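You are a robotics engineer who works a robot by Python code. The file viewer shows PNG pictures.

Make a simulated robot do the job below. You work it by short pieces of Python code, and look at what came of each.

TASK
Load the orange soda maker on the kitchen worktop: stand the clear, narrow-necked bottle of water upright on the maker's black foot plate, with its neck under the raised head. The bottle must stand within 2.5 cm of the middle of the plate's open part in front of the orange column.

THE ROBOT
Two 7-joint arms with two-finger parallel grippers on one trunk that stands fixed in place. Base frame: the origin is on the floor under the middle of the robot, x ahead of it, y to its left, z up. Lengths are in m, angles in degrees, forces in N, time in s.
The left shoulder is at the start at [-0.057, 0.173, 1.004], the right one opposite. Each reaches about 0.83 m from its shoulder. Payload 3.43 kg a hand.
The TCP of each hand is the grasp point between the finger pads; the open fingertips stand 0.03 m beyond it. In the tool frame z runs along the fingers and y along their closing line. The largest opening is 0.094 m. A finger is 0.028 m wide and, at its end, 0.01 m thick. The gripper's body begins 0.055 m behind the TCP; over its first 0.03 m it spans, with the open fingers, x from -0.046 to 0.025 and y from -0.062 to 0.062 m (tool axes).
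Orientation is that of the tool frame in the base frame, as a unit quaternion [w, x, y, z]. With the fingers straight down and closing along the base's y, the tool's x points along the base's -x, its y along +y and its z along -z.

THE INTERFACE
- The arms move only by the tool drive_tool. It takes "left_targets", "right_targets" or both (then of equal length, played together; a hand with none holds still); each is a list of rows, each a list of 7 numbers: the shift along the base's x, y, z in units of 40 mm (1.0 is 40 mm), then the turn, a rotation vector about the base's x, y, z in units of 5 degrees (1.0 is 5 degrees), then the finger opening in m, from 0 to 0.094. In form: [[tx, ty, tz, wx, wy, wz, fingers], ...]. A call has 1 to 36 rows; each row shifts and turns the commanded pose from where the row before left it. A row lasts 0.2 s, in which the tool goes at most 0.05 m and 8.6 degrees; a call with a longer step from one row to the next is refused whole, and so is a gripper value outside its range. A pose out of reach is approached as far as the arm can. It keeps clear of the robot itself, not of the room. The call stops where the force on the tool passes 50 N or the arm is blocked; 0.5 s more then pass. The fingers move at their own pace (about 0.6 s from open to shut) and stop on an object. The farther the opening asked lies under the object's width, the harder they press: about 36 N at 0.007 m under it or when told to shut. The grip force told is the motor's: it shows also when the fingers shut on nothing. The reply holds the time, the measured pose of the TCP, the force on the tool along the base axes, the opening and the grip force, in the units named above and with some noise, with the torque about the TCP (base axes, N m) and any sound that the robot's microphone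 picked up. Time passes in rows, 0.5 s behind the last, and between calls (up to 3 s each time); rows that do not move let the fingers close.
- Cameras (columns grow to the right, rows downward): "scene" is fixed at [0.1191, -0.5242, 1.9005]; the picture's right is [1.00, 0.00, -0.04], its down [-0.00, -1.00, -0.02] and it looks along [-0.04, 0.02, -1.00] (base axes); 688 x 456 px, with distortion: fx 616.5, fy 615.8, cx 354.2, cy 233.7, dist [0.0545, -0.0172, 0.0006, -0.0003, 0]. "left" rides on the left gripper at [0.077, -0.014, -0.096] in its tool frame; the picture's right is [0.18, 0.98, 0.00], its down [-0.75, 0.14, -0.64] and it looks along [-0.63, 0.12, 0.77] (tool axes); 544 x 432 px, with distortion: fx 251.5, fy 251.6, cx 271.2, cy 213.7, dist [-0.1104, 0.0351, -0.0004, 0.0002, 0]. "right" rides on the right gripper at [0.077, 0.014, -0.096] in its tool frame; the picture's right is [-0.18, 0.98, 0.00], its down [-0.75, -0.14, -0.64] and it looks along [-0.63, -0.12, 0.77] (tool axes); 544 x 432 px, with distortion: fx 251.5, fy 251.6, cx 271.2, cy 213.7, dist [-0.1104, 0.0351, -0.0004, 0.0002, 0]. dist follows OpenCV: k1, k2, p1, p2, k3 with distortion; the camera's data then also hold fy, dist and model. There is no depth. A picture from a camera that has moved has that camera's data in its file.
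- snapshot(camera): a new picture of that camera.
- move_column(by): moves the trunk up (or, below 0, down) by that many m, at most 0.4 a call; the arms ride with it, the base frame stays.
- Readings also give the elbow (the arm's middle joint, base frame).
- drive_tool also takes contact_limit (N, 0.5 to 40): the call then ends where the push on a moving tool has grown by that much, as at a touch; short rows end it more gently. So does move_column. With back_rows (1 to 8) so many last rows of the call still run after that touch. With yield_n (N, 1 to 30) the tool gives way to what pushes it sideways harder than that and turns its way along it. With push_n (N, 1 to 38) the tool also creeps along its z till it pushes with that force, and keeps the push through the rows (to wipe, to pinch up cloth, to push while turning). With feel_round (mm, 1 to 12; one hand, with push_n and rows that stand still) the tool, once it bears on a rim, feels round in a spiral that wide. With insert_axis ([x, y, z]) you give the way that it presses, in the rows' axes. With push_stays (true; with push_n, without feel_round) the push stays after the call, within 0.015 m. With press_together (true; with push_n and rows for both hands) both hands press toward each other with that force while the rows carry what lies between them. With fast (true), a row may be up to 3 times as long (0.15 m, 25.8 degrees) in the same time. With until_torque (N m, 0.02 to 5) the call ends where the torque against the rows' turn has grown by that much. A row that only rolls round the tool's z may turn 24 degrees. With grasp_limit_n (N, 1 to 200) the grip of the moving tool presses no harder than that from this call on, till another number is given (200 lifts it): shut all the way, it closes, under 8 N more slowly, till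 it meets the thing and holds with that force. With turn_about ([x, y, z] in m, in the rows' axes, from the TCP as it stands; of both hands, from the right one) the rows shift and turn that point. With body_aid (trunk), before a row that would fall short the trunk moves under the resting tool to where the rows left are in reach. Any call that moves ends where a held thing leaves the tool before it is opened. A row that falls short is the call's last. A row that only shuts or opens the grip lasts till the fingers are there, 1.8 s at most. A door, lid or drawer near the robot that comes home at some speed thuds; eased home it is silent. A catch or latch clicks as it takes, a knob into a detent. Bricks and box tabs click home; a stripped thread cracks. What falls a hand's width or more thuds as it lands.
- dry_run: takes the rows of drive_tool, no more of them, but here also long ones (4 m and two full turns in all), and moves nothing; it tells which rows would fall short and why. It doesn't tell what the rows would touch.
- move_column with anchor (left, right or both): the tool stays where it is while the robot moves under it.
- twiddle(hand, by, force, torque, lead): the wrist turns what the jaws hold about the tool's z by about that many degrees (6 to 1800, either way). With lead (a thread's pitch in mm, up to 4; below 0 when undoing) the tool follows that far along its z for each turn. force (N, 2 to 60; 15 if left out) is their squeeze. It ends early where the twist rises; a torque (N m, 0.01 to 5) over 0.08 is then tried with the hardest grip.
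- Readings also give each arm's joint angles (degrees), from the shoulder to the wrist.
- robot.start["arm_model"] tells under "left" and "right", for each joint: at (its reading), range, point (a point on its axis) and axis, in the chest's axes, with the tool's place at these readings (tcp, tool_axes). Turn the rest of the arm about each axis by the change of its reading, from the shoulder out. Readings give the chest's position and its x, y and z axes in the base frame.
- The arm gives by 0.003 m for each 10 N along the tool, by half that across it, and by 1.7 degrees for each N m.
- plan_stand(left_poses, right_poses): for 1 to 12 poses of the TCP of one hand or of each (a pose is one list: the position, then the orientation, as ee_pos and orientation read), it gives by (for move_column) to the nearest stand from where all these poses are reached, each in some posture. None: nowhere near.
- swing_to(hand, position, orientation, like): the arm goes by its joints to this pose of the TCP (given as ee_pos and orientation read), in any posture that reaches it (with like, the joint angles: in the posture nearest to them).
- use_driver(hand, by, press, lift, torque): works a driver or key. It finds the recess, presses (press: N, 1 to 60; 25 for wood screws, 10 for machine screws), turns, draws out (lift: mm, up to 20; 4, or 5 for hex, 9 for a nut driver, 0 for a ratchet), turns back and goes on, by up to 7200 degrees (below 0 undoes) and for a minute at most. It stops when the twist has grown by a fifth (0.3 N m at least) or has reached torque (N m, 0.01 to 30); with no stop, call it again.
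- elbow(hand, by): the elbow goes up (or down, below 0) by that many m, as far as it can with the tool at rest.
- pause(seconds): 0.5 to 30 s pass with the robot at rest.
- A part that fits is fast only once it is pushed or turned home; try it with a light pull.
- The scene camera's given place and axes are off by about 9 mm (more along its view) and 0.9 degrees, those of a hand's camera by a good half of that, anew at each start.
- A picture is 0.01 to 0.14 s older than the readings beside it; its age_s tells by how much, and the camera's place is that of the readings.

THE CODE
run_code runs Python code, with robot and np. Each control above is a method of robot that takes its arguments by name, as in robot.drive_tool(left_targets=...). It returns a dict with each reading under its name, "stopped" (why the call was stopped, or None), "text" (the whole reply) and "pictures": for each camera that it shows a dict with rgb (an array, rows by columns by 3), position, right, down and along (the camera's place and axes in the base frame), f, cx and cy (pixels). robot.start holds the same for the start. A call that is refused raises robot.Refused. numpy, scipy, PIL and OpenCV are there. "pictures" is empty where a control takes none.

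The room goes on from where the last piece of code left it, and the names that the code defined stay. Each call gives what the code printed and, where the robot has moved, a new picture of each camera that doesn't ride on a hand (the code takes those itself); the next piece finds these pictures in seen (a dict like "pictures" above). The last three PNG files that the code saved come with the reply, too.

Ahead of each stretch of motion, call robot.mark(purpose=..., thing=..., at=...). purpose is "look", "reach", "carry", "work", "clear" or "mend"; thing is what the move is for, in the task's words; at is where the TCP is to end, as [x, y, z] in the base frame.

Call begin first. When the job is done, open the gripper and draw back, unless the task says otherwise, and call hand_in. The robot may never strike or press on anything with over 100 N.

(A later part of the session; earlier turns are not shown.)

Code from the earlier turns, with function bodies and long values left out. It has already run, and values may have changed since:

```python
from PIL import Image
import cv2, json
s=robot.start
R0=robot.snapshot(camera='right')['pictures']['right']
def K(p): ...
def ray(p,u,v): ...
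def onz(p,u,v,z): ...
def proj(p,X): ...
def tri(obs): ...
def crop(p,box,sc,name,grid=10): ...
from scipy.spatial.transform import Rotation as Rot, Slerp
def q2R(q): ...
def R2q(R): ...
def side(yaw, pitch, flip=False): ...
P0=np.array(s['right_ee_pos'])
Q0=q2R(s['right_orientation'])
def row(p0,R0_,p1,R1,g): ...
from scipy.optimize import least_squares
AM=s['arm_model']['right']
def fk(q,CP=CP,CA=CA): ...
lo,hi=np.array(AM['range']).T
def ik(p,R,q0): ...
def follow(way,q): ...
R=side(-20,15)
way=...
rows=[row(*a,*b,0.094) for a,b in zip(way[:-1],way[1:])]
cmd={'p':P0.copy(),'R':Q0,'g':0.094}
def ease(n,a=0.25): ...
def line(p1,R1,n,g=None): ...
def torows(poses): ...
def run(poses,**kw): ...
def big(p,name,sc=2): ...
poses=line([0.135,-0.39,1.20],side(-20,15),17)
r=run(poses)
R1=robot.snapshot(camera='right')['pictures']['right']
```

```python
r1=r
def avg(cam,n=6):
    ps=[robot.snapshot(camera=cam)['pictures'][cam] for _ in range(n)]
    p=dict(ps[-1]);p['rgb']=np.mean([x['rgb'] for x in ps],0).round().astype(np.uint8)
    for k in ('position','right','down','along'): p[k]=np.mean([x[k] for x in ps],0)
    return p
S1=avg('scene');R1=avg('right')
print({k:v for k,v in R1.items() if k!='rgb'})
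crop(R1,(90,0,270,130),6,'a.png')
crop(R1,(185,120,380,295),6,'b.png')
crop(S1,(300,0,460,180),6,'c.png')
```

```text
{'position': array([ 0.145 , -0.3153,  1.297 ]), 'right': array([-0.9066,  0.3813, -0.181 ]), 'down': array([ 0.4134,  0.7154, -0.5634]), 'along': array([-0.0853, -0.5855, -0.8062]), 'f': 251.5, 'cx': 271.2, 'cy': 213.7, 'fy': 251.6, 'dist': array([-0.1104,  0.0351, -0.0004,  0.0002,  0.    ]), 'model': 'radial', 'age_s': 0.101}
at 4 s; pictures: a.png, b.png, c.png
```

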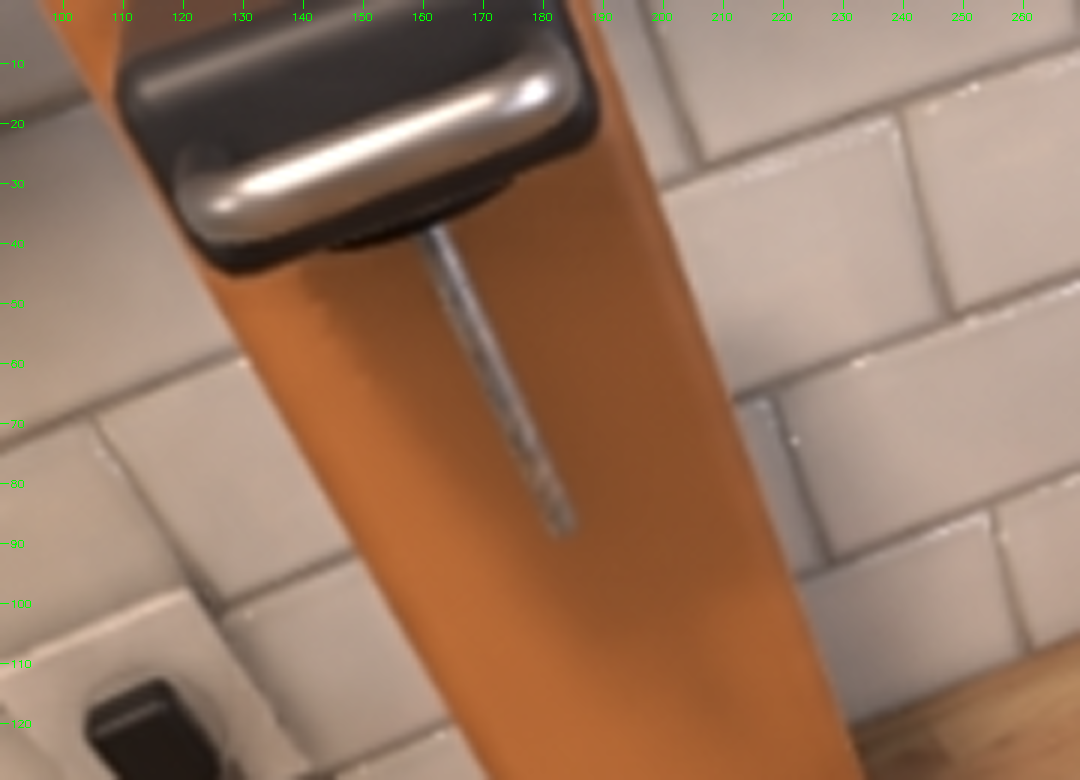

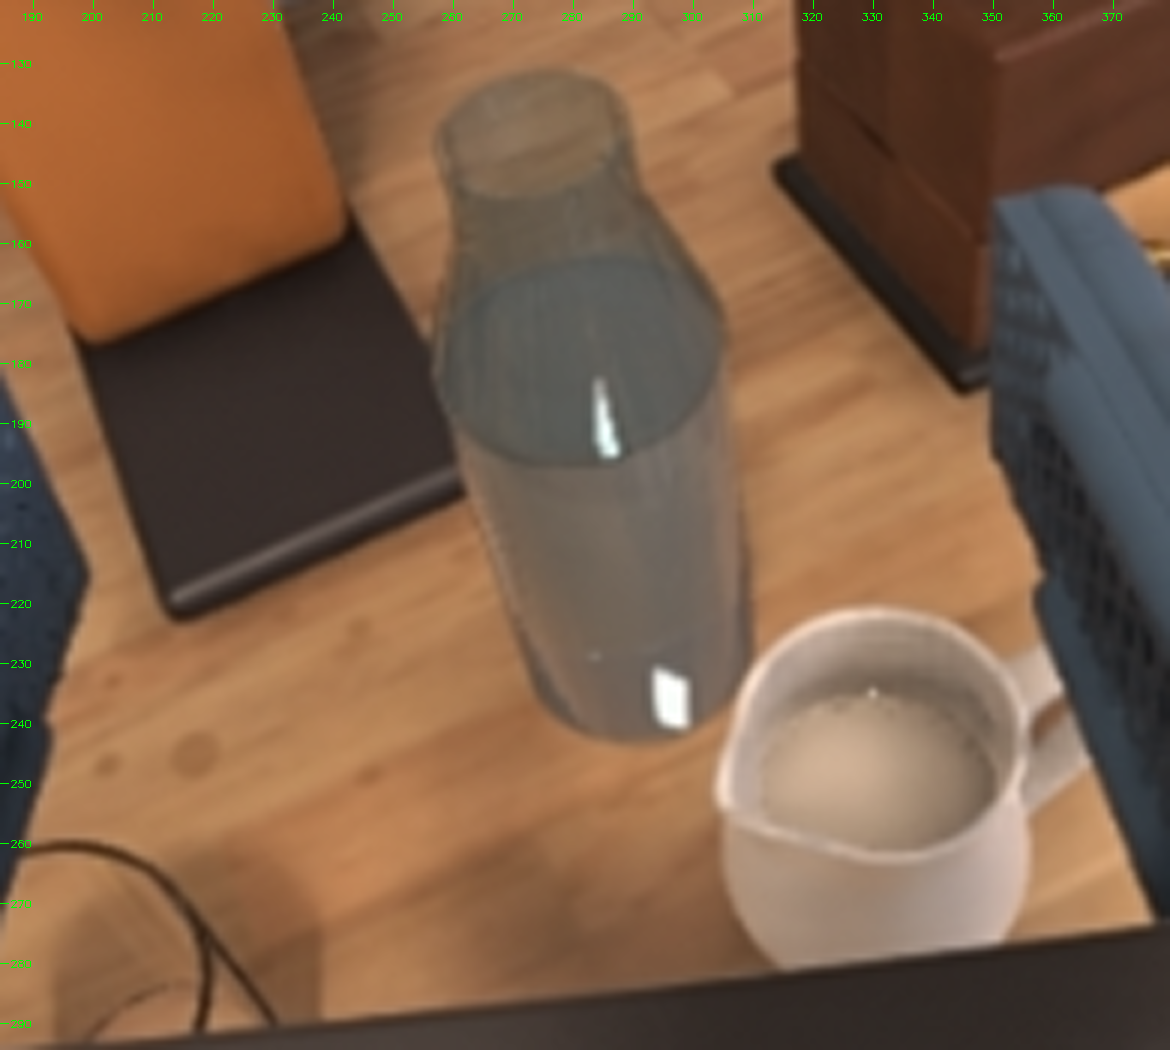

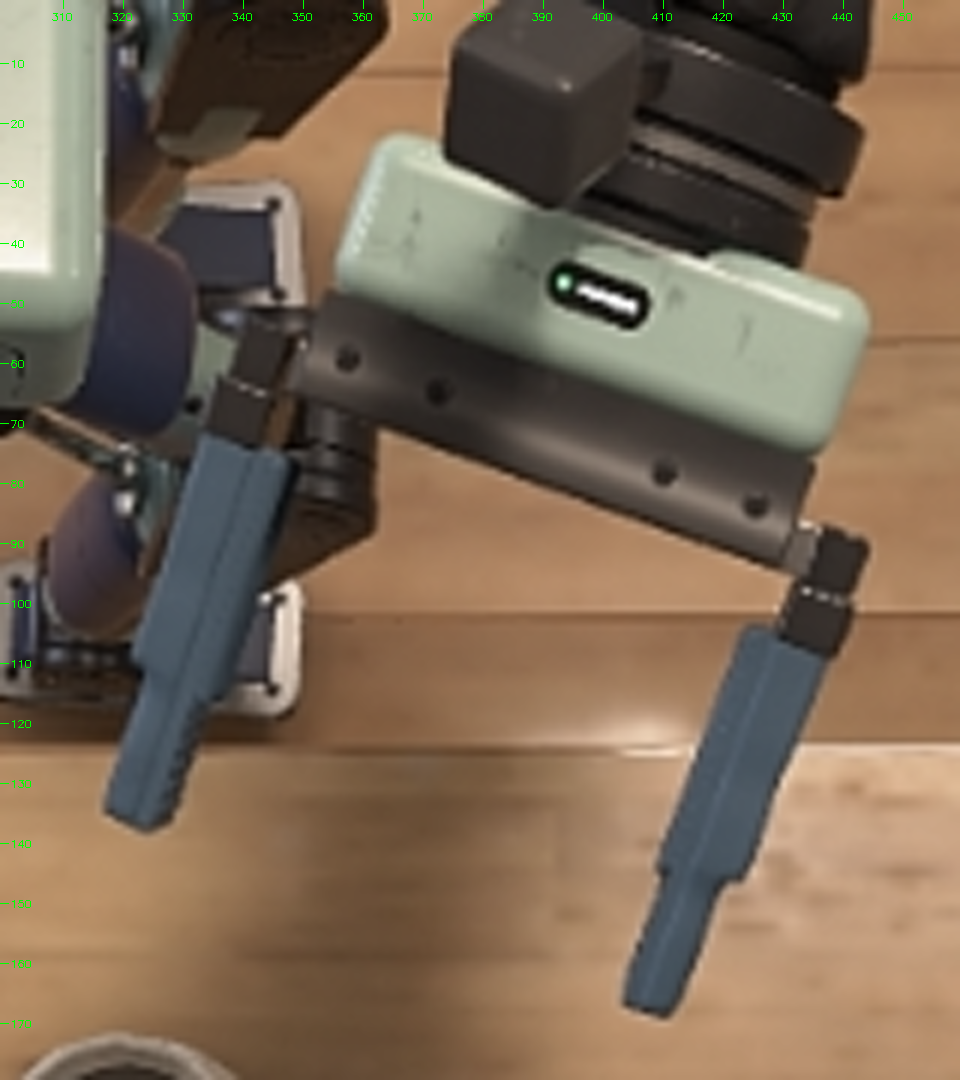

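```python
def rect(p,z,x0=-0.45,x1=0.65,y0=-0.95,y1=-0.30,res=0.0012):
    xs=np.arange(x0,x1,res);ys=np.arange(y1,y0,-res)
    X,Y=np.meshgrid(xs,ys);P=np.stack([X.ravel(),Y.ravel(),np.full(X.size,z)],1)
    D=P-p['position'];c=np.stack([D@p['right'],D@p['down'],D@p['along']],1)
    x=c[:,0]/c[:,2];y=c[:,1]/c[:,2];r2=x*x+y*y;k1,k2,p1,p2,_=p['dist']
    f=1+k1*r2+k2*r2*r2
    u=p['f']*(x*f+2*p1*x*y+p2*(r2+2*x*x))+p['cx'];v=p['fy']*(y*f+p1*(r2+2*y*y)+2*p2*x*y)+p['cy']
    u[c[:,2]<0.02]=-100
    im=cv2.remap(p['rgb'],u.reshape(X.shape).astype(np.float32),v.reshape(X.shape).astype(np.float32),cv2.INTER_CUBIC)
    return im,xs,ys
T0=(P0.copy(),Q0);T1=(np.array(r1['right_ee_pos']),q2R(r1['right_orientation']))
def corr(p,d):
    q=dict(p);M=np.stack([p['right'],p['down'],p['along']],1)
    U,_,Vt=np.linalg.svd(M);M=U@Vt
    q['position']=p['position']+M@d[:3];M=M@Rot.from_rotvec(d[3:6]).as_matrix()
    q['right'],q['down'],q['along']=M.T;return q
cams={'S':S1,'R0':R0,'R1':R1}
tracks=[ # (on table?, obs)
 (1,{'S':(435,353.3),'R0':(49.7,127.6)}),
 (1,{'S':(421.3,282.3),'R0':(93.8,102.5),'R1':(217,245.2)}),
 (1,{'S':(438.3,288.7),'R0':(97.3,118.7),'R1':(202.2,247)}),
 (1,{'S':(532.3,273.8),'R0':(146.3,183.6)}),
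 (1,{'S':(432.5,307),'R0':(81,117.3),'R1':(203.3,232.8)}),
 (1,{'S':(392,261.8),'R0':(94.5,69),'R1':(246,248.4)}),
 (1,{'S':(382.5,293.5),'R0':(62.5,66),'R1':(244.3,224.3)}),
 (0,{'S':(514.6,341.5),'R0':(88,185.5)}),
 (0,{'S':(480.5,341),'R0':(71.8,163.8)}),
 (0,{'S':(329.3,264.8),'R1':(273.3,141.8)}),
]
screws=[((425.5,83.7),(111.75,326.75),-1,0),((410.2,78.2),(169.75,323.25),-1,1),((372.4,64.8),(338.25,309.25),1,1),((357.4,59.2),(413.25,299.25),1,0)]
tips=[((322.3,136.5),(358.5,151.8),1),((407.5,167.5),(177.5,181.5),-1)]
def bundle(tracks,extra=None):
    X0=[tri([(cams[k],*uv) for k,uv in o.items()])[0] for _,o in tracks]
    x0=np.r_[np.zeros(12),0.92,0.02,0.04,0.022,-0.065,0.006,0.051,np.ravel(X0)]
    def f(x):
        C={k:corr(p,x[:6] if k[0]=='S' else x[6:12]) for k,p in cams.items()}
        res=[x[:3]/np.array([0.005,0.005,0.009]),x[3:6]/np.radians(0.55),x[6:9]/0.003,x[9:12]/np.radians(0.35)]
        X=x[19:].reshape(-1,3)
        for k in C:
            idx=[i for i,(t,o) in enumerate(tracks) if k in o]
            if idx: res.append(((proj(C[k],X[idx])-np.array([tracks[i][1][k] for i in idx]))/0.6).ravel())
        res.append(np.array([(X[i,2]-x[12])/0.0003 for i,(t,o) in enumerate(tracks) if t]))
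        for a,b,sg,j in screws:
            P=T1[0]+T1[1].apply([x[13],sg*x[14+j],x[16]])
            res+= [(proj(C['S'],P)[0]-a)/0.6,(proj(C['R1'],P)[0]-b)/1.5]
        for a,b,sg in tips:
            P=T1[0]+T1[1].apply([x[17],sg*x[18],0.0295])
            res+= [(proj(C['S'],P)[0]-a)/1.2,(proj(C['R1'],P)[0]-b)/2.5]
        res.append([(x[17]-0.007)/0.005,(x[18]-0.0515)/0.001])
        if extra: res.append(extra(x,C))
        return np.concatenate(res)
    o=least_squares(f,x0,loss='soft_l1',x_scale=0.01)
    x=o.x;C={k:corr(p,x[:6] if k[0]=='S' else x[6:12]) for k,p in cams.items()}
    sd=np.sqrt(np.diag(np.linalg.inv(o.jac.T@o.jac)))
    print('scene',x[:3],np.degrees(x[3:6]),'hand',x[6:9],np.degrees(x[9:12]),'z',x[12],'+-',sd[12],x[13:19],'rms',np.sqrt(np.mean(o.fun**2)),np.abs(o.fun).max())
    return x,C,o
x,C,o=bundle(tracks)
print(x[19:].reshape(-1,3))
for k,n in zip(C,'abc'): Image.fromarray(rect(C[k],x[12])[0]).save(n+'.png')
```

```text
scene [ 0.0025  0.0014 -0.0019] [-0.1677  1.439   0.1299] hand [-0.0004 -0.0011  0.0015] [0.232  0.295  0.0317] z 0.909972023292748 +- 0.004957225861477555 [ 0.0183  0.0394  0.0217 -0.0636  0.0081  0.0517] rms 0.3640040743045632 2.616431197173372
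[[ 0.2387 -0.6982  0.91  ]
 [ 0.2174 -0.5849  0.91  ]
 [ 0.2446 -0.5953  0.91  ]
 [ 0.3939 -0.5715  0.91  ]
 [ 0.2351 -0.6246  0.91  ]
 [ 0.1703 -0.552   0.91  ]
 [ 0.1551 -0.6025  0.9099]
 [ 0.3567 -0.6742  0.9422]
 [ 0.3044 -0.6733  0.9439]
 [ 0.0801 -0.5505  1.1062]]
at 4 s; pictures: a.png, b.png, c.png
```

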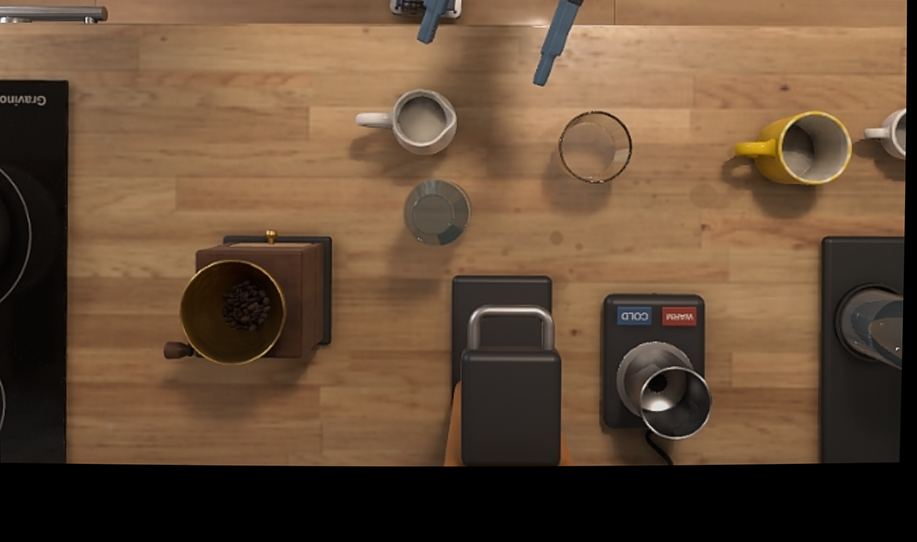

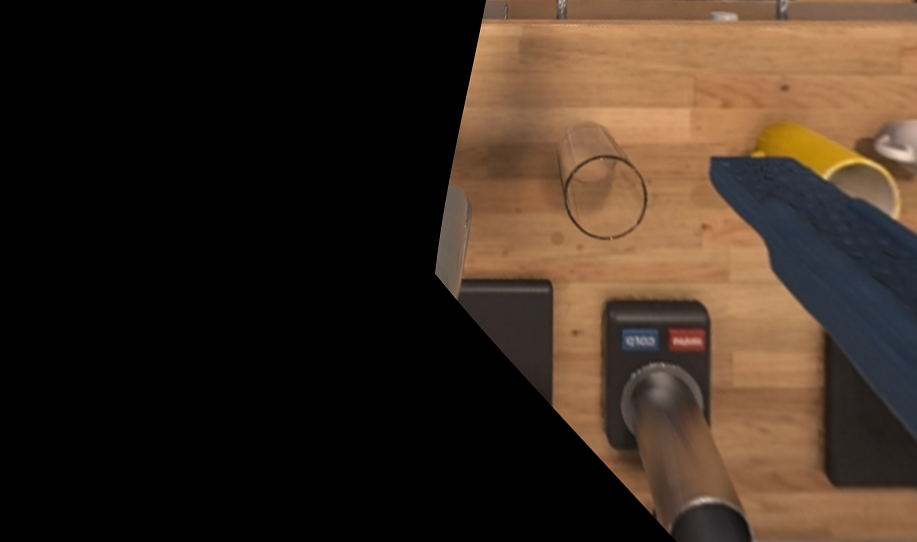

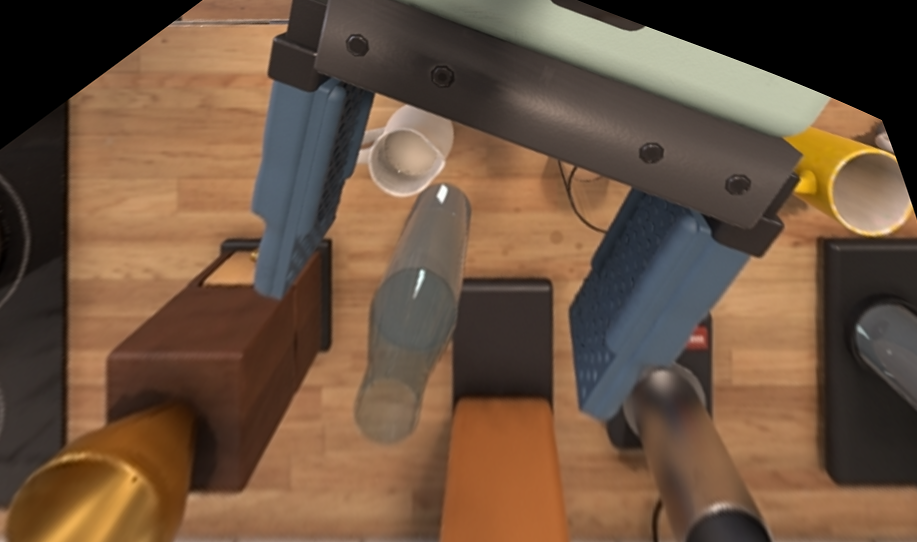

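```python
def automatch(C,z,keys,ref='S',w=22,step=24,thr=0.8):
    G={}
    for k in [ref]+keys:
        im,xs,ys=rect(C[k],z);f=im.astype(np.float32)
        wood=((f[...,0]>f[...,2]*1.35)&(f[...,0]>95)&(f[...,1]>f[...,0]*0.62)&(f[...,2]>f[...,0]*0.36)).astype(np.uint8)
        g=np.log(f.mean(2)+10);g=cv2.GaussianBlur(g,(0,0),1.2)-cv2.GaussianBlur(g,(0,0),6)
        G[k]=(g,cv2.erode(wood,np.ones((2*w+13,2*w+13),np.uint8)))
    out=[]
    for i in range(w+8,len(ys)-w-8,step):
        for j in range(w+8,len(xs)-w-8,step):
            if not G[ref][1][i,j]: continue
            t=G[ref][0][i-w:i+w+1,j-w:j+w+1]
            gx=np.gradient(t,axis=1);gy=np.gradient(t,axis=0)
            if (gx**2).sum()<0.12*(gy**2).sum(): continue
            ob={ref:tuple(proj(C[ref],[xs[j],ys[i],z])[0])}
            for k in keys:
                if not G[k][1][i,j]: continue
                m=cv2.matchTemplate(G[k][0][i-w-6:i+w+7,j-w-6:j+w+7],t,cv2.TM_CCOEFF_NORMED)
                a,b=np.unravel_index(m.argmax(),m.shape)
                if m.max()<thr or min(a,b)==0 or max(a,b)==12: continue
                da=.5*(m[a-1,b]-m[a+1,b])/(m[a-1,b]-2*m[a,b]+m[a+1,b]);db=.5*(m[a,b-1]-m[a,b+1])/(m[a,b-1]-2*m[a,b]+m[a,b+1])
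                ob[k]=tuple(proj(C[k],[xs[j]+(b+db-6)*0.0012,ys[i]-(a+da-6)*0.0012,z])[0])
            if len(ob)>1: out.append((1,ob))
    return out
am=automatch(C,x[12],['R0','R1'],w=16,step=20)
print(len(am),sum('R0' in o for _,o in am),sum('R1' in o for _,o in am))
x,C,o=bundle(tracks+am)
ZT=x[12]
S,H=C['S'],C['R1']
print('mouth',tri([(S,329.3,264.8),(H,273.3,141.8)]))
print('water',tri([(S,332.3,263.5),(H,281.2,179.7)]))
print('jug spout',tri([(S,345,193),(H,304.5,253)]),'jug rim',tri([(S,319.7,193),(H,332,242)]))
print('glass rim',tri([(S,450.5,214.3),(C['R0'],134,126)]))
print('handle mid',tri([(S,387.7,337),(H,152,24.5)]))
print('plate corner',tri([(S,416.5,312.5),(H,213,219.5),(C['R0'],63,104.5)]))
for zz in (0.008,0.012,0.016):
    print(zz,'plate front',onz(S,343.5,310.7,ZT+zz),onz(S,418.2,311,ZT+zz),'col foot',onz(H,202,177,ZT+zz),onz(H,240,160,ZT+zz))
o_,d_=ray(H,183.7,88.5)
for y in (-0.68,-0.69,-0.70,-0.71): print('nozzle',o_+d_*(y-o_[1])/d_[1])
o_,d_=ray(H,161,37.5)
for y in (-0.68,-0.69,-0.70,-0.71): print('nozzle top',o_+d_*(y-o_[1])/d_[1])
for zz in (1.26,1.28,1.30): print('head',onz(S,350.5,367,zz),onz(S,425.7,455.5,zz))
```

```text
78 41 50
scene [ 0.0055  0.0021 -0.0095] [-0.1954  1.1841 -0.0206] hand [-0.001  -0.0021 -0.0012] [0.1498 0.5168 0.1211] z 0.9061768128289223 +- 0.0034961260012092953 [ 0.02    0.0398  0.0219 -0.0647  0.0094  0.0521] rms 0.2532337325264678 2.1528583016839713
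mouth (array([ 0.0791, -0.5519,  1.1062]), [0.00037112309807919104, 0.0003711230980791208])
water (array([ 0.0794, -0.5522,  1.0382]), [0.00046525505026493314, 0.0004652550502649087])
jug spout (array([ 0.0972, -0.4499,  1.0076]), [0.00037347806931370956, 0.00037347806931367227]) jug rim (array([ 0.0588, -0.4492,  1.0032]), [0.0006205255640139315, 0.0006205255640139547])
glass rim (array([ 0.2514, -0.4808,  0.9948]), [0.0012426531788818495, 0.0012426531788817968])
handle mid (array([ 0.1513, -0.6256,  1.2402]), [0.0010100256484025106, 0.0010100256484024417])
plate corner (array([ 0.2067, -0.6339,  0.9213]), [0.0016003736279051922, 0.0015578240496130216, 0.0016975163938749529])
0.008 plate front [ 0.0915 -0.632   0.9142] [ 0.2116 -0.6322  0.9142] col foot [ 0.1999 -0.7716  0.9142] [ 0.104  -0.7727  0.9142]
0.012 plate front [ 0.0917 -0.6315  0.9182] [ 0.2113 -0.6318  0.9182] col foot [ 0.1993 -0.7669  0.9182] [ 0.1045 -0.768   0.9182]
0.016 plate front [ 0.0918 -0.6311  0.9222] [ 0.2109 -0.6313  0.9222] col foot [ 0.1988 -0.7621  0.9222] [ 0.1049 -0.7633  0.9222]
nozzle [ 0.1512 -0.68    1.1494]
nozzle [ 0.1513 -0.69    1.1453]
nozzle [ 0.1515 -0.7     1.1411]
nozzle [ 0.1516 -0.71    1.137 ]
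nozzle top [ 0.1504 -0.68    1.2149]
nozzle top [ 0.1505 -0.69    1.2126]
nozzle top [ 0.1507 -0.7     1.2102]
nozzle top [ 0.1508 -0.71    1.2079]
head [ 0.1105 -0.6541  1.26  ] [ 0.1886 -0.7446  1.26  ]
head [ 0.111  -0.6501  1.28  ] [ 0.1866 -0.7379  1.28  ]
head [ 0.1114 -0.6462  1.3   ] [ 0.1847 -0.7312  1.3   ]
at 4 s; pictures: none, as the robot has not moved
```

```python
B=np.array([0.0792,-0.552])
def overlay(p,curves,box,sc,name):
    im=crop(p,box,sc,name)
    for c in curves:
        uv=(proj(p,c)-[box[0],box[1]]+0.5)*sc
        cv2.polylines(im,[np.round(uv*16).astype(np.int32)],False,(255,0,255),1,cv2.LINE_AA,4)
    Image.fromarray(im).save(name)
def circ(c,r,z):
    t=np.linspace(0,2*np.pi,60);return np.stack([c[0]+r*np.cos(t),c[1]+r*np.sin(t),np.full(60,z)],1)
def rectg(x0,x1,y0,y1,z):
    c=np.array([[x0,y0,z],[x1,y0,z],[x1,y1,z],[x0,y1,z],[x0,y0,z]]);return np.concatenate([np.linspace(a,b,10) for a,b in zip(c[:-1],c[1:])])
prof=[(0.030,0.0),(0.034,0.008),(0.034,0.134),(0.0195,0.182),(0.0195,0.2)]
curves=[circ(B,r_,ZT+h) for r_,h in prof]+[rectg(0.0917,0.2113,-0.6316,-0.767,ZT),rectg(0.0917,0.2113,-0.6316,-0.767,ZT+0.012)]
overlay(H,curves,(185,120,380,295),6,'a.png')
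RG=side(-35,28);RP=side(-10,28)
zg=RG.as_matrix()[:,2]
G=np.array([B[0],B[1],1.024]);PRE=G-0.085*zg
PL=np.array([0.1513,-0.697,1.047])
way=[(cmd['p'],cmd['R']),(PRE,RG),(G,RG),(G+[0,0,0.025],RG),(np.array([0.145,-0.61,1.05]),RP),(PL,RP),(PL-[0,0,0.012],RP),(PL+[0.03,0.2,0.08],RP)]
follow(way,r1['right_joint angles'])
rows=[row(*a,*b,0.094) for a,b in zip(way[:-1],way[1:])]
print(robot.dry_run(right_targets=[[float(v) for v in x_] for x_ in rows])['text'])
```

```text
[ 0.1222 -0.4905  1.0639] [ 79. -15.  50. 122. -66.  78. -52.] 0.0 elbow [ 0.0035 -0.2212  1.3203] wrist [ 0.2262 -0.3422  1.1602]
[ 0.0792 -0.552   1.024 ] [ 85. -10.  43. 125. -77.  67. -48.] 0.0 elbow [ 0.0086 -0.2539  1.3126] wrist [ 0.1831 -0.4037  1.1203]
[ 0.0792 -0.552   1.049 ] [ 84. -14.  41. 123. -73.  66. -54.] 0.0 elbow [ 0.006  -0.2341  1.3176] wrist [ 0.1831 -0.4037  1.1453]
[ 0.145 -0.61   1.05 ] [ 84. -11.  37. 119. -90.  45. -59.] 0.0 elbow [ 0.0056 -0.2512  1.3139] wrist [ 0.1765 -0.4317  1.1463]
[ 0.1513 -0.697   1.047 ] [ 86.   2.  36. 103. -93.  45. -67.] 0.0 elbow [ 0.0078 -0.3218  1.2864] wrist [ 0.1828 -0.5187  1.1433]
[ 0.1513 -0.697   1.035 ] [ 85.   4.  36. 104. -96.  46. -64.] 0.0 elbow [ 0.0081 -0.328   1.2829] wrist [ 0.1828 -0.5187  1.1313]
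[ 0.1813 -0.497   1.127 ] [ 73. -26.  42. 119. -68.  58. -74.] 0.0 elbow [-0.0229 -0.1657  1.3277] wrist [ 0.2128 -0.3187  1.2233]
every row is in reach
at 4 s; pictures: scene, a.png
```

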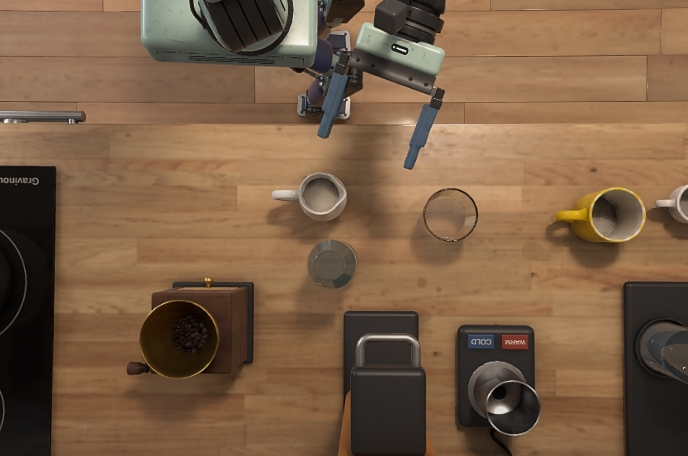

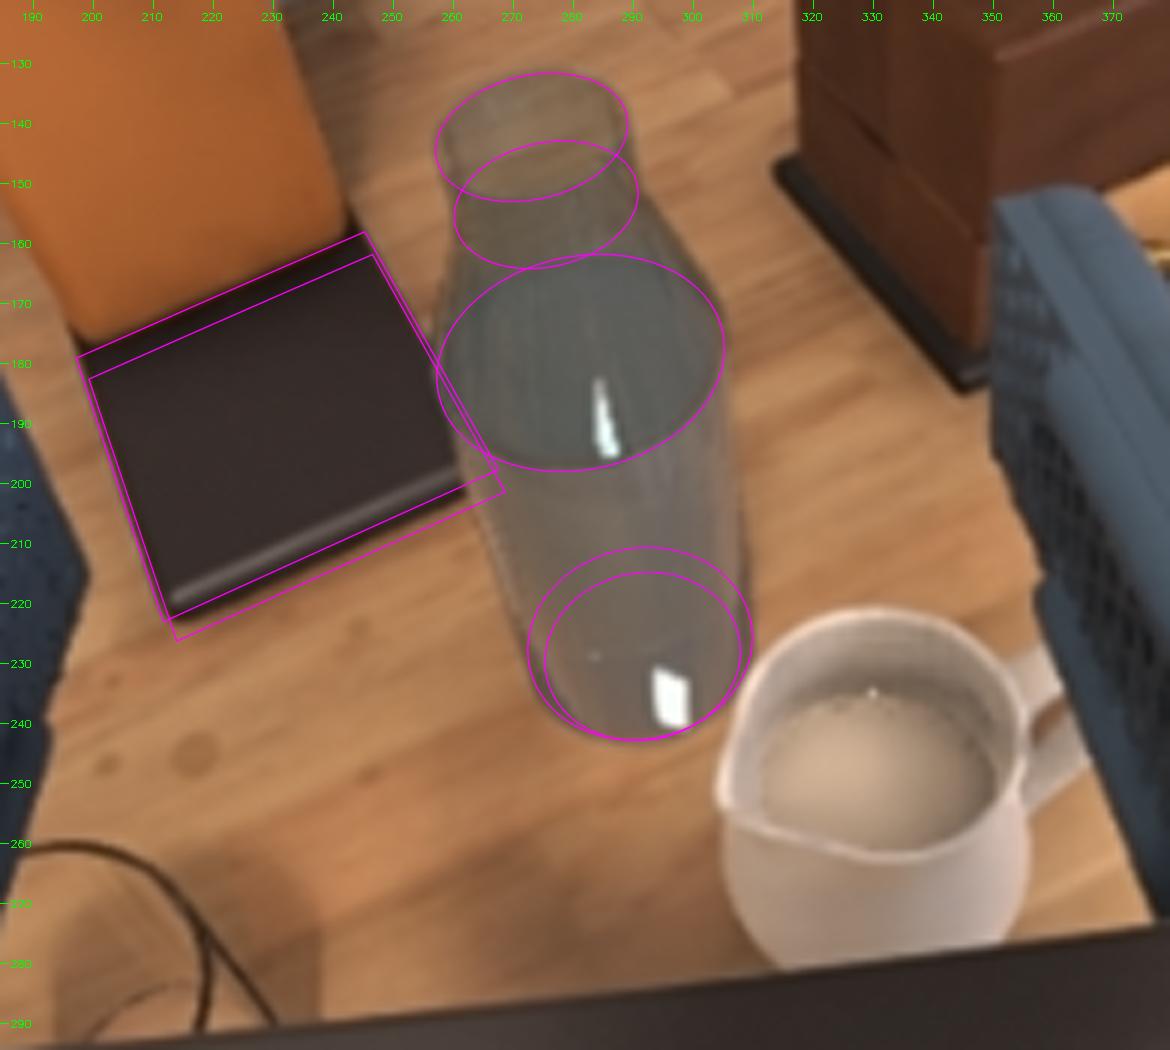

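```python
robot.mark(purpose='reach',thing='clear bottle of water',at=[float(v) for v in G])
r2=run(line(PRE,RG,9))
S2=avg('scene');R2=avg('right')
H2=corr(R2,x[6:12])
big(R2,'a.png')
overlay(H2,curves,(0,0,400,300),3,'b.png')
```

```text
t: 6.3
right_ee_pos: [0.1218, -0.4906, 1.0636]
right_orientation: [-0.46, -0.395, 0.759, -0.238]
right_ft_force: [0.4, 0.0, 0.5]
right_torque: [-0.01, 0.0, -0.02]
right_grip_width: 0.0941
right_finger_force: 0.0
right_joint angles: [79.0, -14.9, 50.3, 122.0, -66.7, 78.0, -51.9]
right_elbow: [0.0003, -0.2216, 1.3218]
right joints allow a turn about the tool's z of: [250.0, -120.0]
trunk travel left (down, up): [-0.281, 0.054]
chest position: [-0.0865, -0.0002, 1.0094]
chest axes: [[0.9899, 0.0, -0.142], [0.0, 1.0, 0.0], [0.142, 0.0, 0.9899]]
stopped None
at 6 s; pictures: scene, a.png, b.png
```

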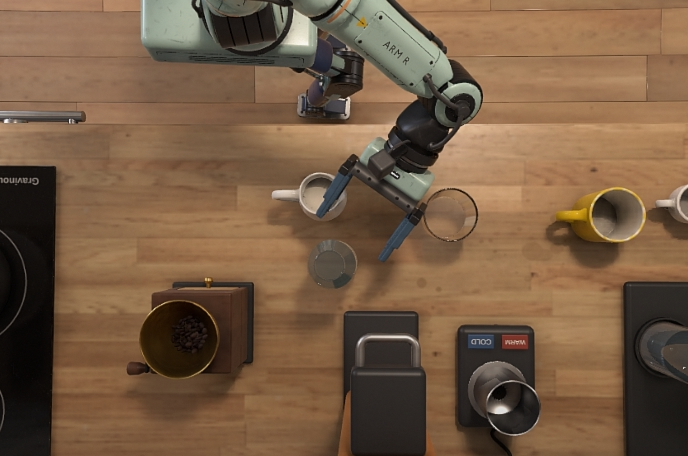

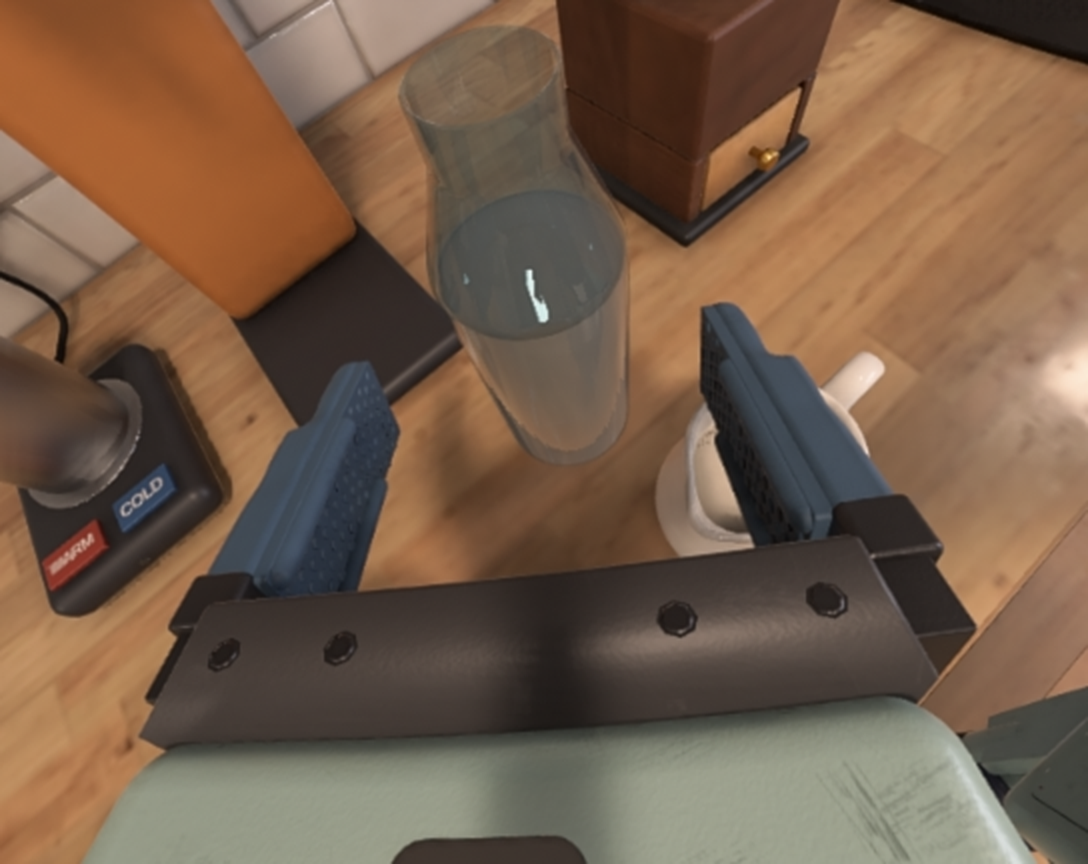

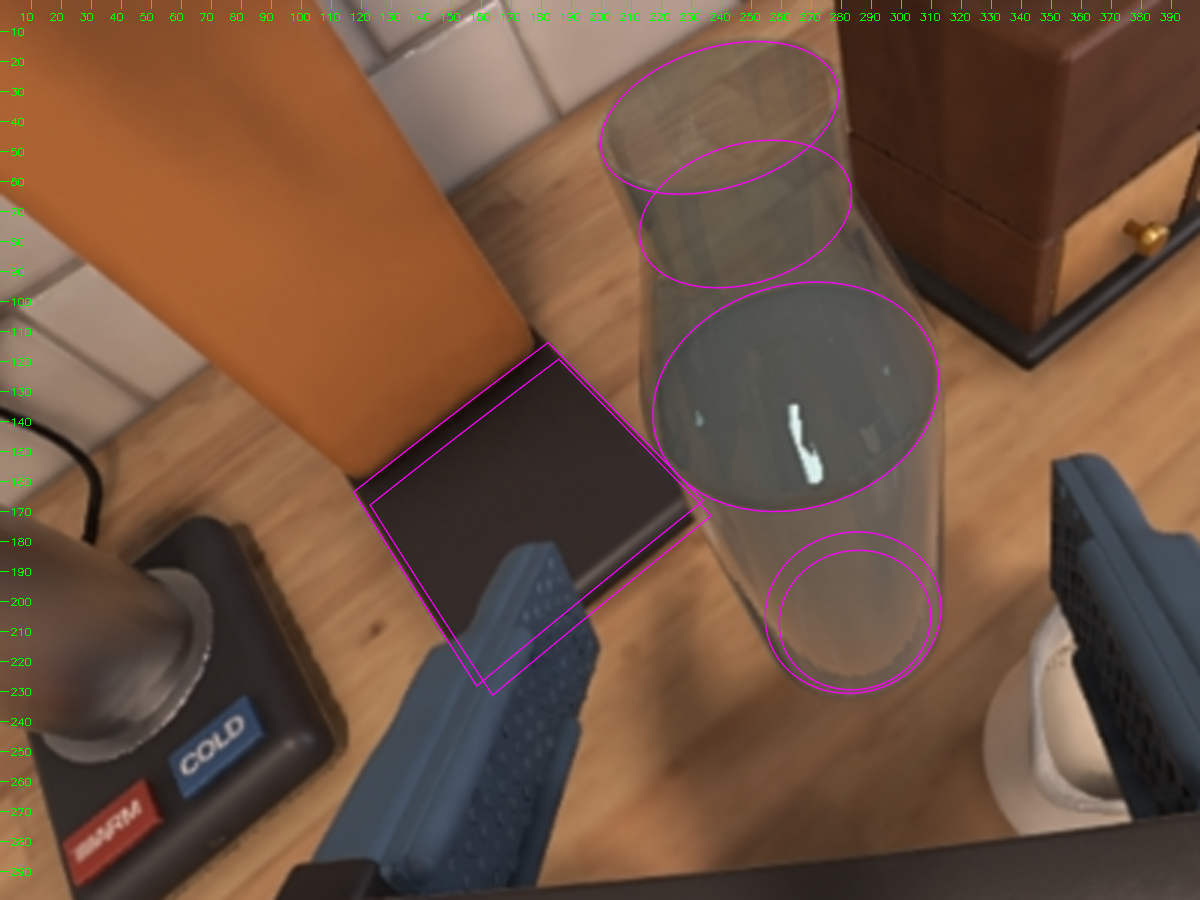

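```python
cams['R2']=R2;C['R2']=H2
tracks[0][1]['R2']=(124.3,209.5);tracks[7][1]['R2']=(37,277);tracks[8][1]['R2']=(71.7,248.5)
am=automatch(C,ZT,['R0','R1','R2'],w=16,step=20)
print(len(am),[sum(k in o for _,o in am) for k in ('R0','R1','R2')])
x,C,o=bundle(tracks+am);ZT=x[12];S,H,H2=C['S'],C['R1'],C['R2']
def gam(p):
    q=dict(p);q['rgb']=(255*(p['rgb']/255.)**0.55).astype(np.uint8);return q
crop(gam(R2),(105,95,245,225),8,'a.png')
crop(gam(R1),(185,145,275,235),11,'b.png')
crop(gam(R0),(0,20,90,130),9,'c.png')
```

```text
90 [50, 53, 15]
scene [ 0.0039  0.0031 -0.0105] [-0.1081  1.2873  0.0847] hand [-0.0012 -0.0029 -0.0017] [0.0006 0.5875 0.2144] z 0.9052992303580913 +- 0.0010974572041960904 [ 0.0211  0.0397  0.0218 -0.0649  0.01    0.0521] rms 0.2918499362596827 2.3406244903255975
at 6 s; pictures: a.png, b.png, c.png
```

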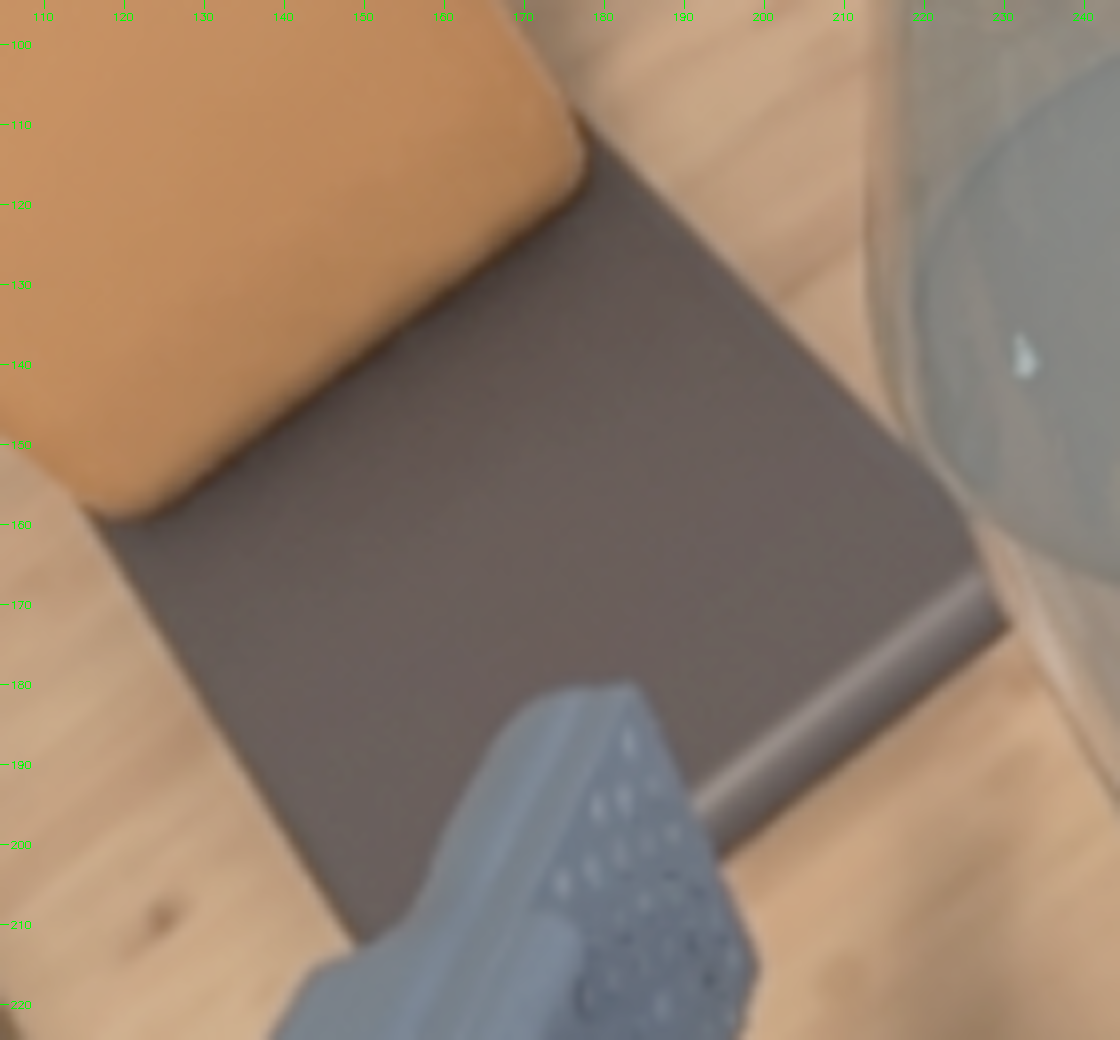

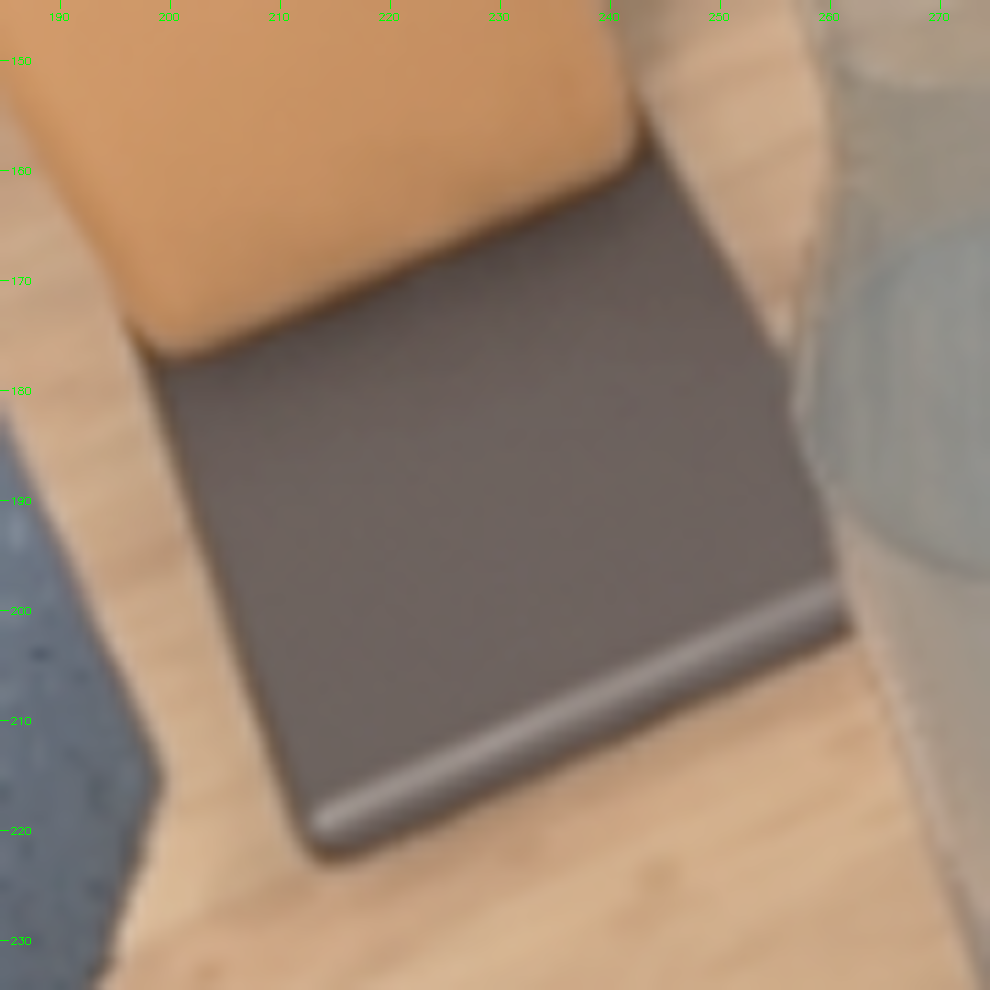

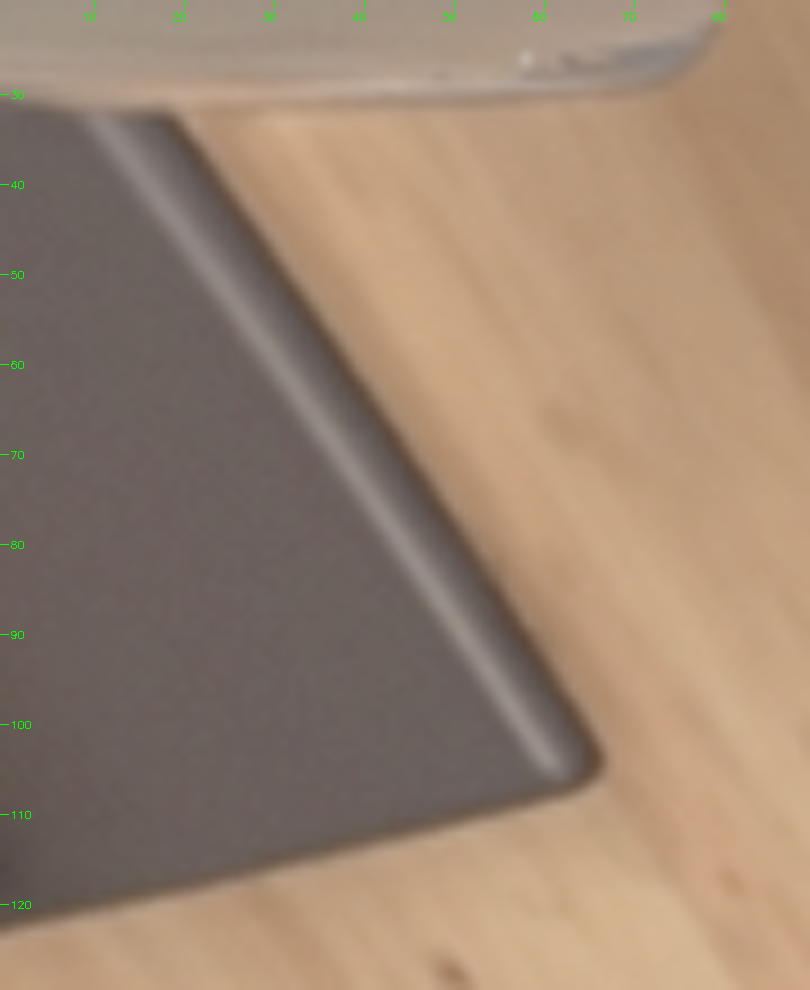

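```python
def yz(name,obs,ax=(1,2)):
    A=[];b=[]
    for p,u,v in obs:
        o_,d_=ray(p,u,v);o_=o_[list(ax)];d_=d_[list(ax)];n=np.array([d_[1],-d_[0]]);n/=np.linalg.norm(n);A.append(n);b.append(n@o_)
        print('   ang',round(np.degrees(np.arctan2(-d_[0],-d_[1])),1),'at ZT+.015',round(o_[0]+d_[0]*(ZT+.015-o_[1])/d_[1],4))
    A=np.array(A);b=np.array(b);s_=np.linalg.lstsq(A,b,rcond=None)[0];print(name,s_,s_[1]-ZT,A@s_-b)
yz('front sil',[(S,380,310.7),(H,240,211.9),(H2,212,187.7),(C['R0'],45.3,70)])
yz('highlight',[(S,380,314.7),(H,240,207.5),(H2,210,180.8),(C['R0'],38,70)])
yz('col foot',[(H,220,169.7),(H2,150,139.7)])
yz('-x side',[(S,343.3,350),(H,250,167.3),(H2,200,133.3)],(0,2))
yz('+x side',[(S,418.3,325),(H,205.3,200),(H2,134.5,190),(C['R0'],30,115.8)],(0,2))
print(tri([(H,201,177.3),(H2,121,160)]),tri([(H,242.3,158.5),(H2,177.3,117.5)]))
print('mouth',tri([(S,329.3,264.8),(H,273.3,141.8),(H2,240,37)]))
o_,d_=ray(H,183.7,89)
for y in (-0.68,-0.69,-0.70,-0.71): print('nozzle',o_+d_*(y-o_[1])/d_[1])
yz('handle',[(S,387.7,337),(H,152,24.5)])
yz('head top highlight',[(S,387.7,373.3),(H,130,7)])
for zz in (1.26,1.27,1.28): print('head',onz(S,350.5,367,zz),onz(S,425.7,455.5,zz))
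```

```text
ang 6.0 at ZT+.015 -0.6309
   ang 39.1 at ZT+.015 -0.6253
   ang 35.4 at ZT+.015 -0.6256
   ang 39.8 at ZT+.015 -0.6232
front sil [-0.6319  0.9111] 0.005776956783564047 [ 0.     -0.0007 -0.0002  0.0008]
   ang 6.3 at ZT+.015 -0.6373
   ang 40.0 at ZT+.015 -0.6354
   ang 36.8 at ZT+.015 -0.6356
   ang 40.7 at ZT+.015 -0.6348
highlight [-0.6377  0.9174] 0.012070959562965333 [ 0.     -0.0002 -0.0001  0.0002]
   ang 49.5 at ZT+.015 -0.7614
   ang 51.0 at ZT+.015 -0.7609
col foot [-0.7689  0.9138] 0.008541603802807995 [0. 0.]
   ang 1.9 at ZT+.015 0.0913
   ang 7.9 at ZT+.015 0.0926
   ang 9.6 at ZT+.015 0.0933
-x side [0.0908 0.9066] 0.0012521555234427106 [ 0.     -0.0002  0.0001]
   ang -5.1 at ZT+.015 0.2112
   ang -9.4 at ZT+.015 0.2082
   ang -15.8 at ZT+.015 0.2099
   ang -6.8 at ZT+.015 0.2099
+x side [0.2105 0.9157] 0.010362009805089945 [ 0.001  -0.0016  0.0007 -0.0001]
(array([ 0.1981, -0.7403,  0.9402]), [0.00013653940431819056, 0.00013653940431822032]) (array([ 0.0922, -0.833 ,  0.864 ]), [0.0010855502835636465, 0.0010855502835635795])
mouth (array([ 0.0787, -0.5516,  1.1066]), [0.0005220231596540163, 0.0002142552299004188, 0.00031836311188121084])
nozzle [ 0.151  -0.68    1.1487]
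nozzle [ 0.1512 -0.69    1.1445]
nozzle [ 0.1513 -0.7     1.1403]
nozzle [ 0.1515 -0.71    1.1362]
   ang 8.3 at ZT+.015 -0.6728
   ang 79.0 at ZT+.015 -2.2764
handle [-0.6259  1.2403] 0.3350156877995538 [0. 0.]
   ang 11.6 at ZT+.015 -0.7303
   ang 82.2 at ZT+.015 -3.1048
head top highlight [-0.6622  1.2532] 0.3478763755660248 [-0. -0.]
head [ 0.1098 -0.6543  1.26  ] [ 0.1878 -0.7451  1.26  ]
head [ 0.1101 -0.6523  1.27  ] [ 0.1868 -0.7418  1.27  ]
head [ 0.1103 -0.6504  1.28  ] [ 0.1859 -0.7384  1.28  ]
at 6 s; pictures: none, as the robot has not moved
```

```python
B=np.array([0.0788,-0.5517]);G=np.array([B[0],B[1],1.024])
poses=line(G,RG,7)+[(G,RG,0.094),(G,RG,0.06),(G,RG,0.06)]
r3=run(poses,grasp_limit_n=30)
R3=avg('right',3);big(R3,'a.png')
```

```text
t: 9.3
right_ee_pos: [0.0774, -0.5517, 1.0227]
right_orientation: [-0.457, -0.394, 0.761, -0.239]
right_ft_force: [0.1, 0.3, -0.1]
right_mean force: [0.14, -0.29, 0.09]
right_torque: [-0.02, 0.02, 0.0]
right_grip_width: 0.0727
right_finger_force: 27.8
right_joint angles: [83.4, -10.1, 41.7, 125.0, -77.4, 66.6, -47.5]
right_elbow: [0.0084, -0.2518, 1.3129]
right joints allow a turn about the tool's z of: [220.0, -120.0]
trunk travel left (down, up): [-0.281, 0.054]
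chest position: [-0.0865, -0.0002, 1.0094]
chest axes: [[0.9899, 0.0, -0.1421], [0.0, 1.0, 0.0], [0.1421, 0.0, 0.9899]]
stopped None
at 9 s; pictures: scene, a.png
```

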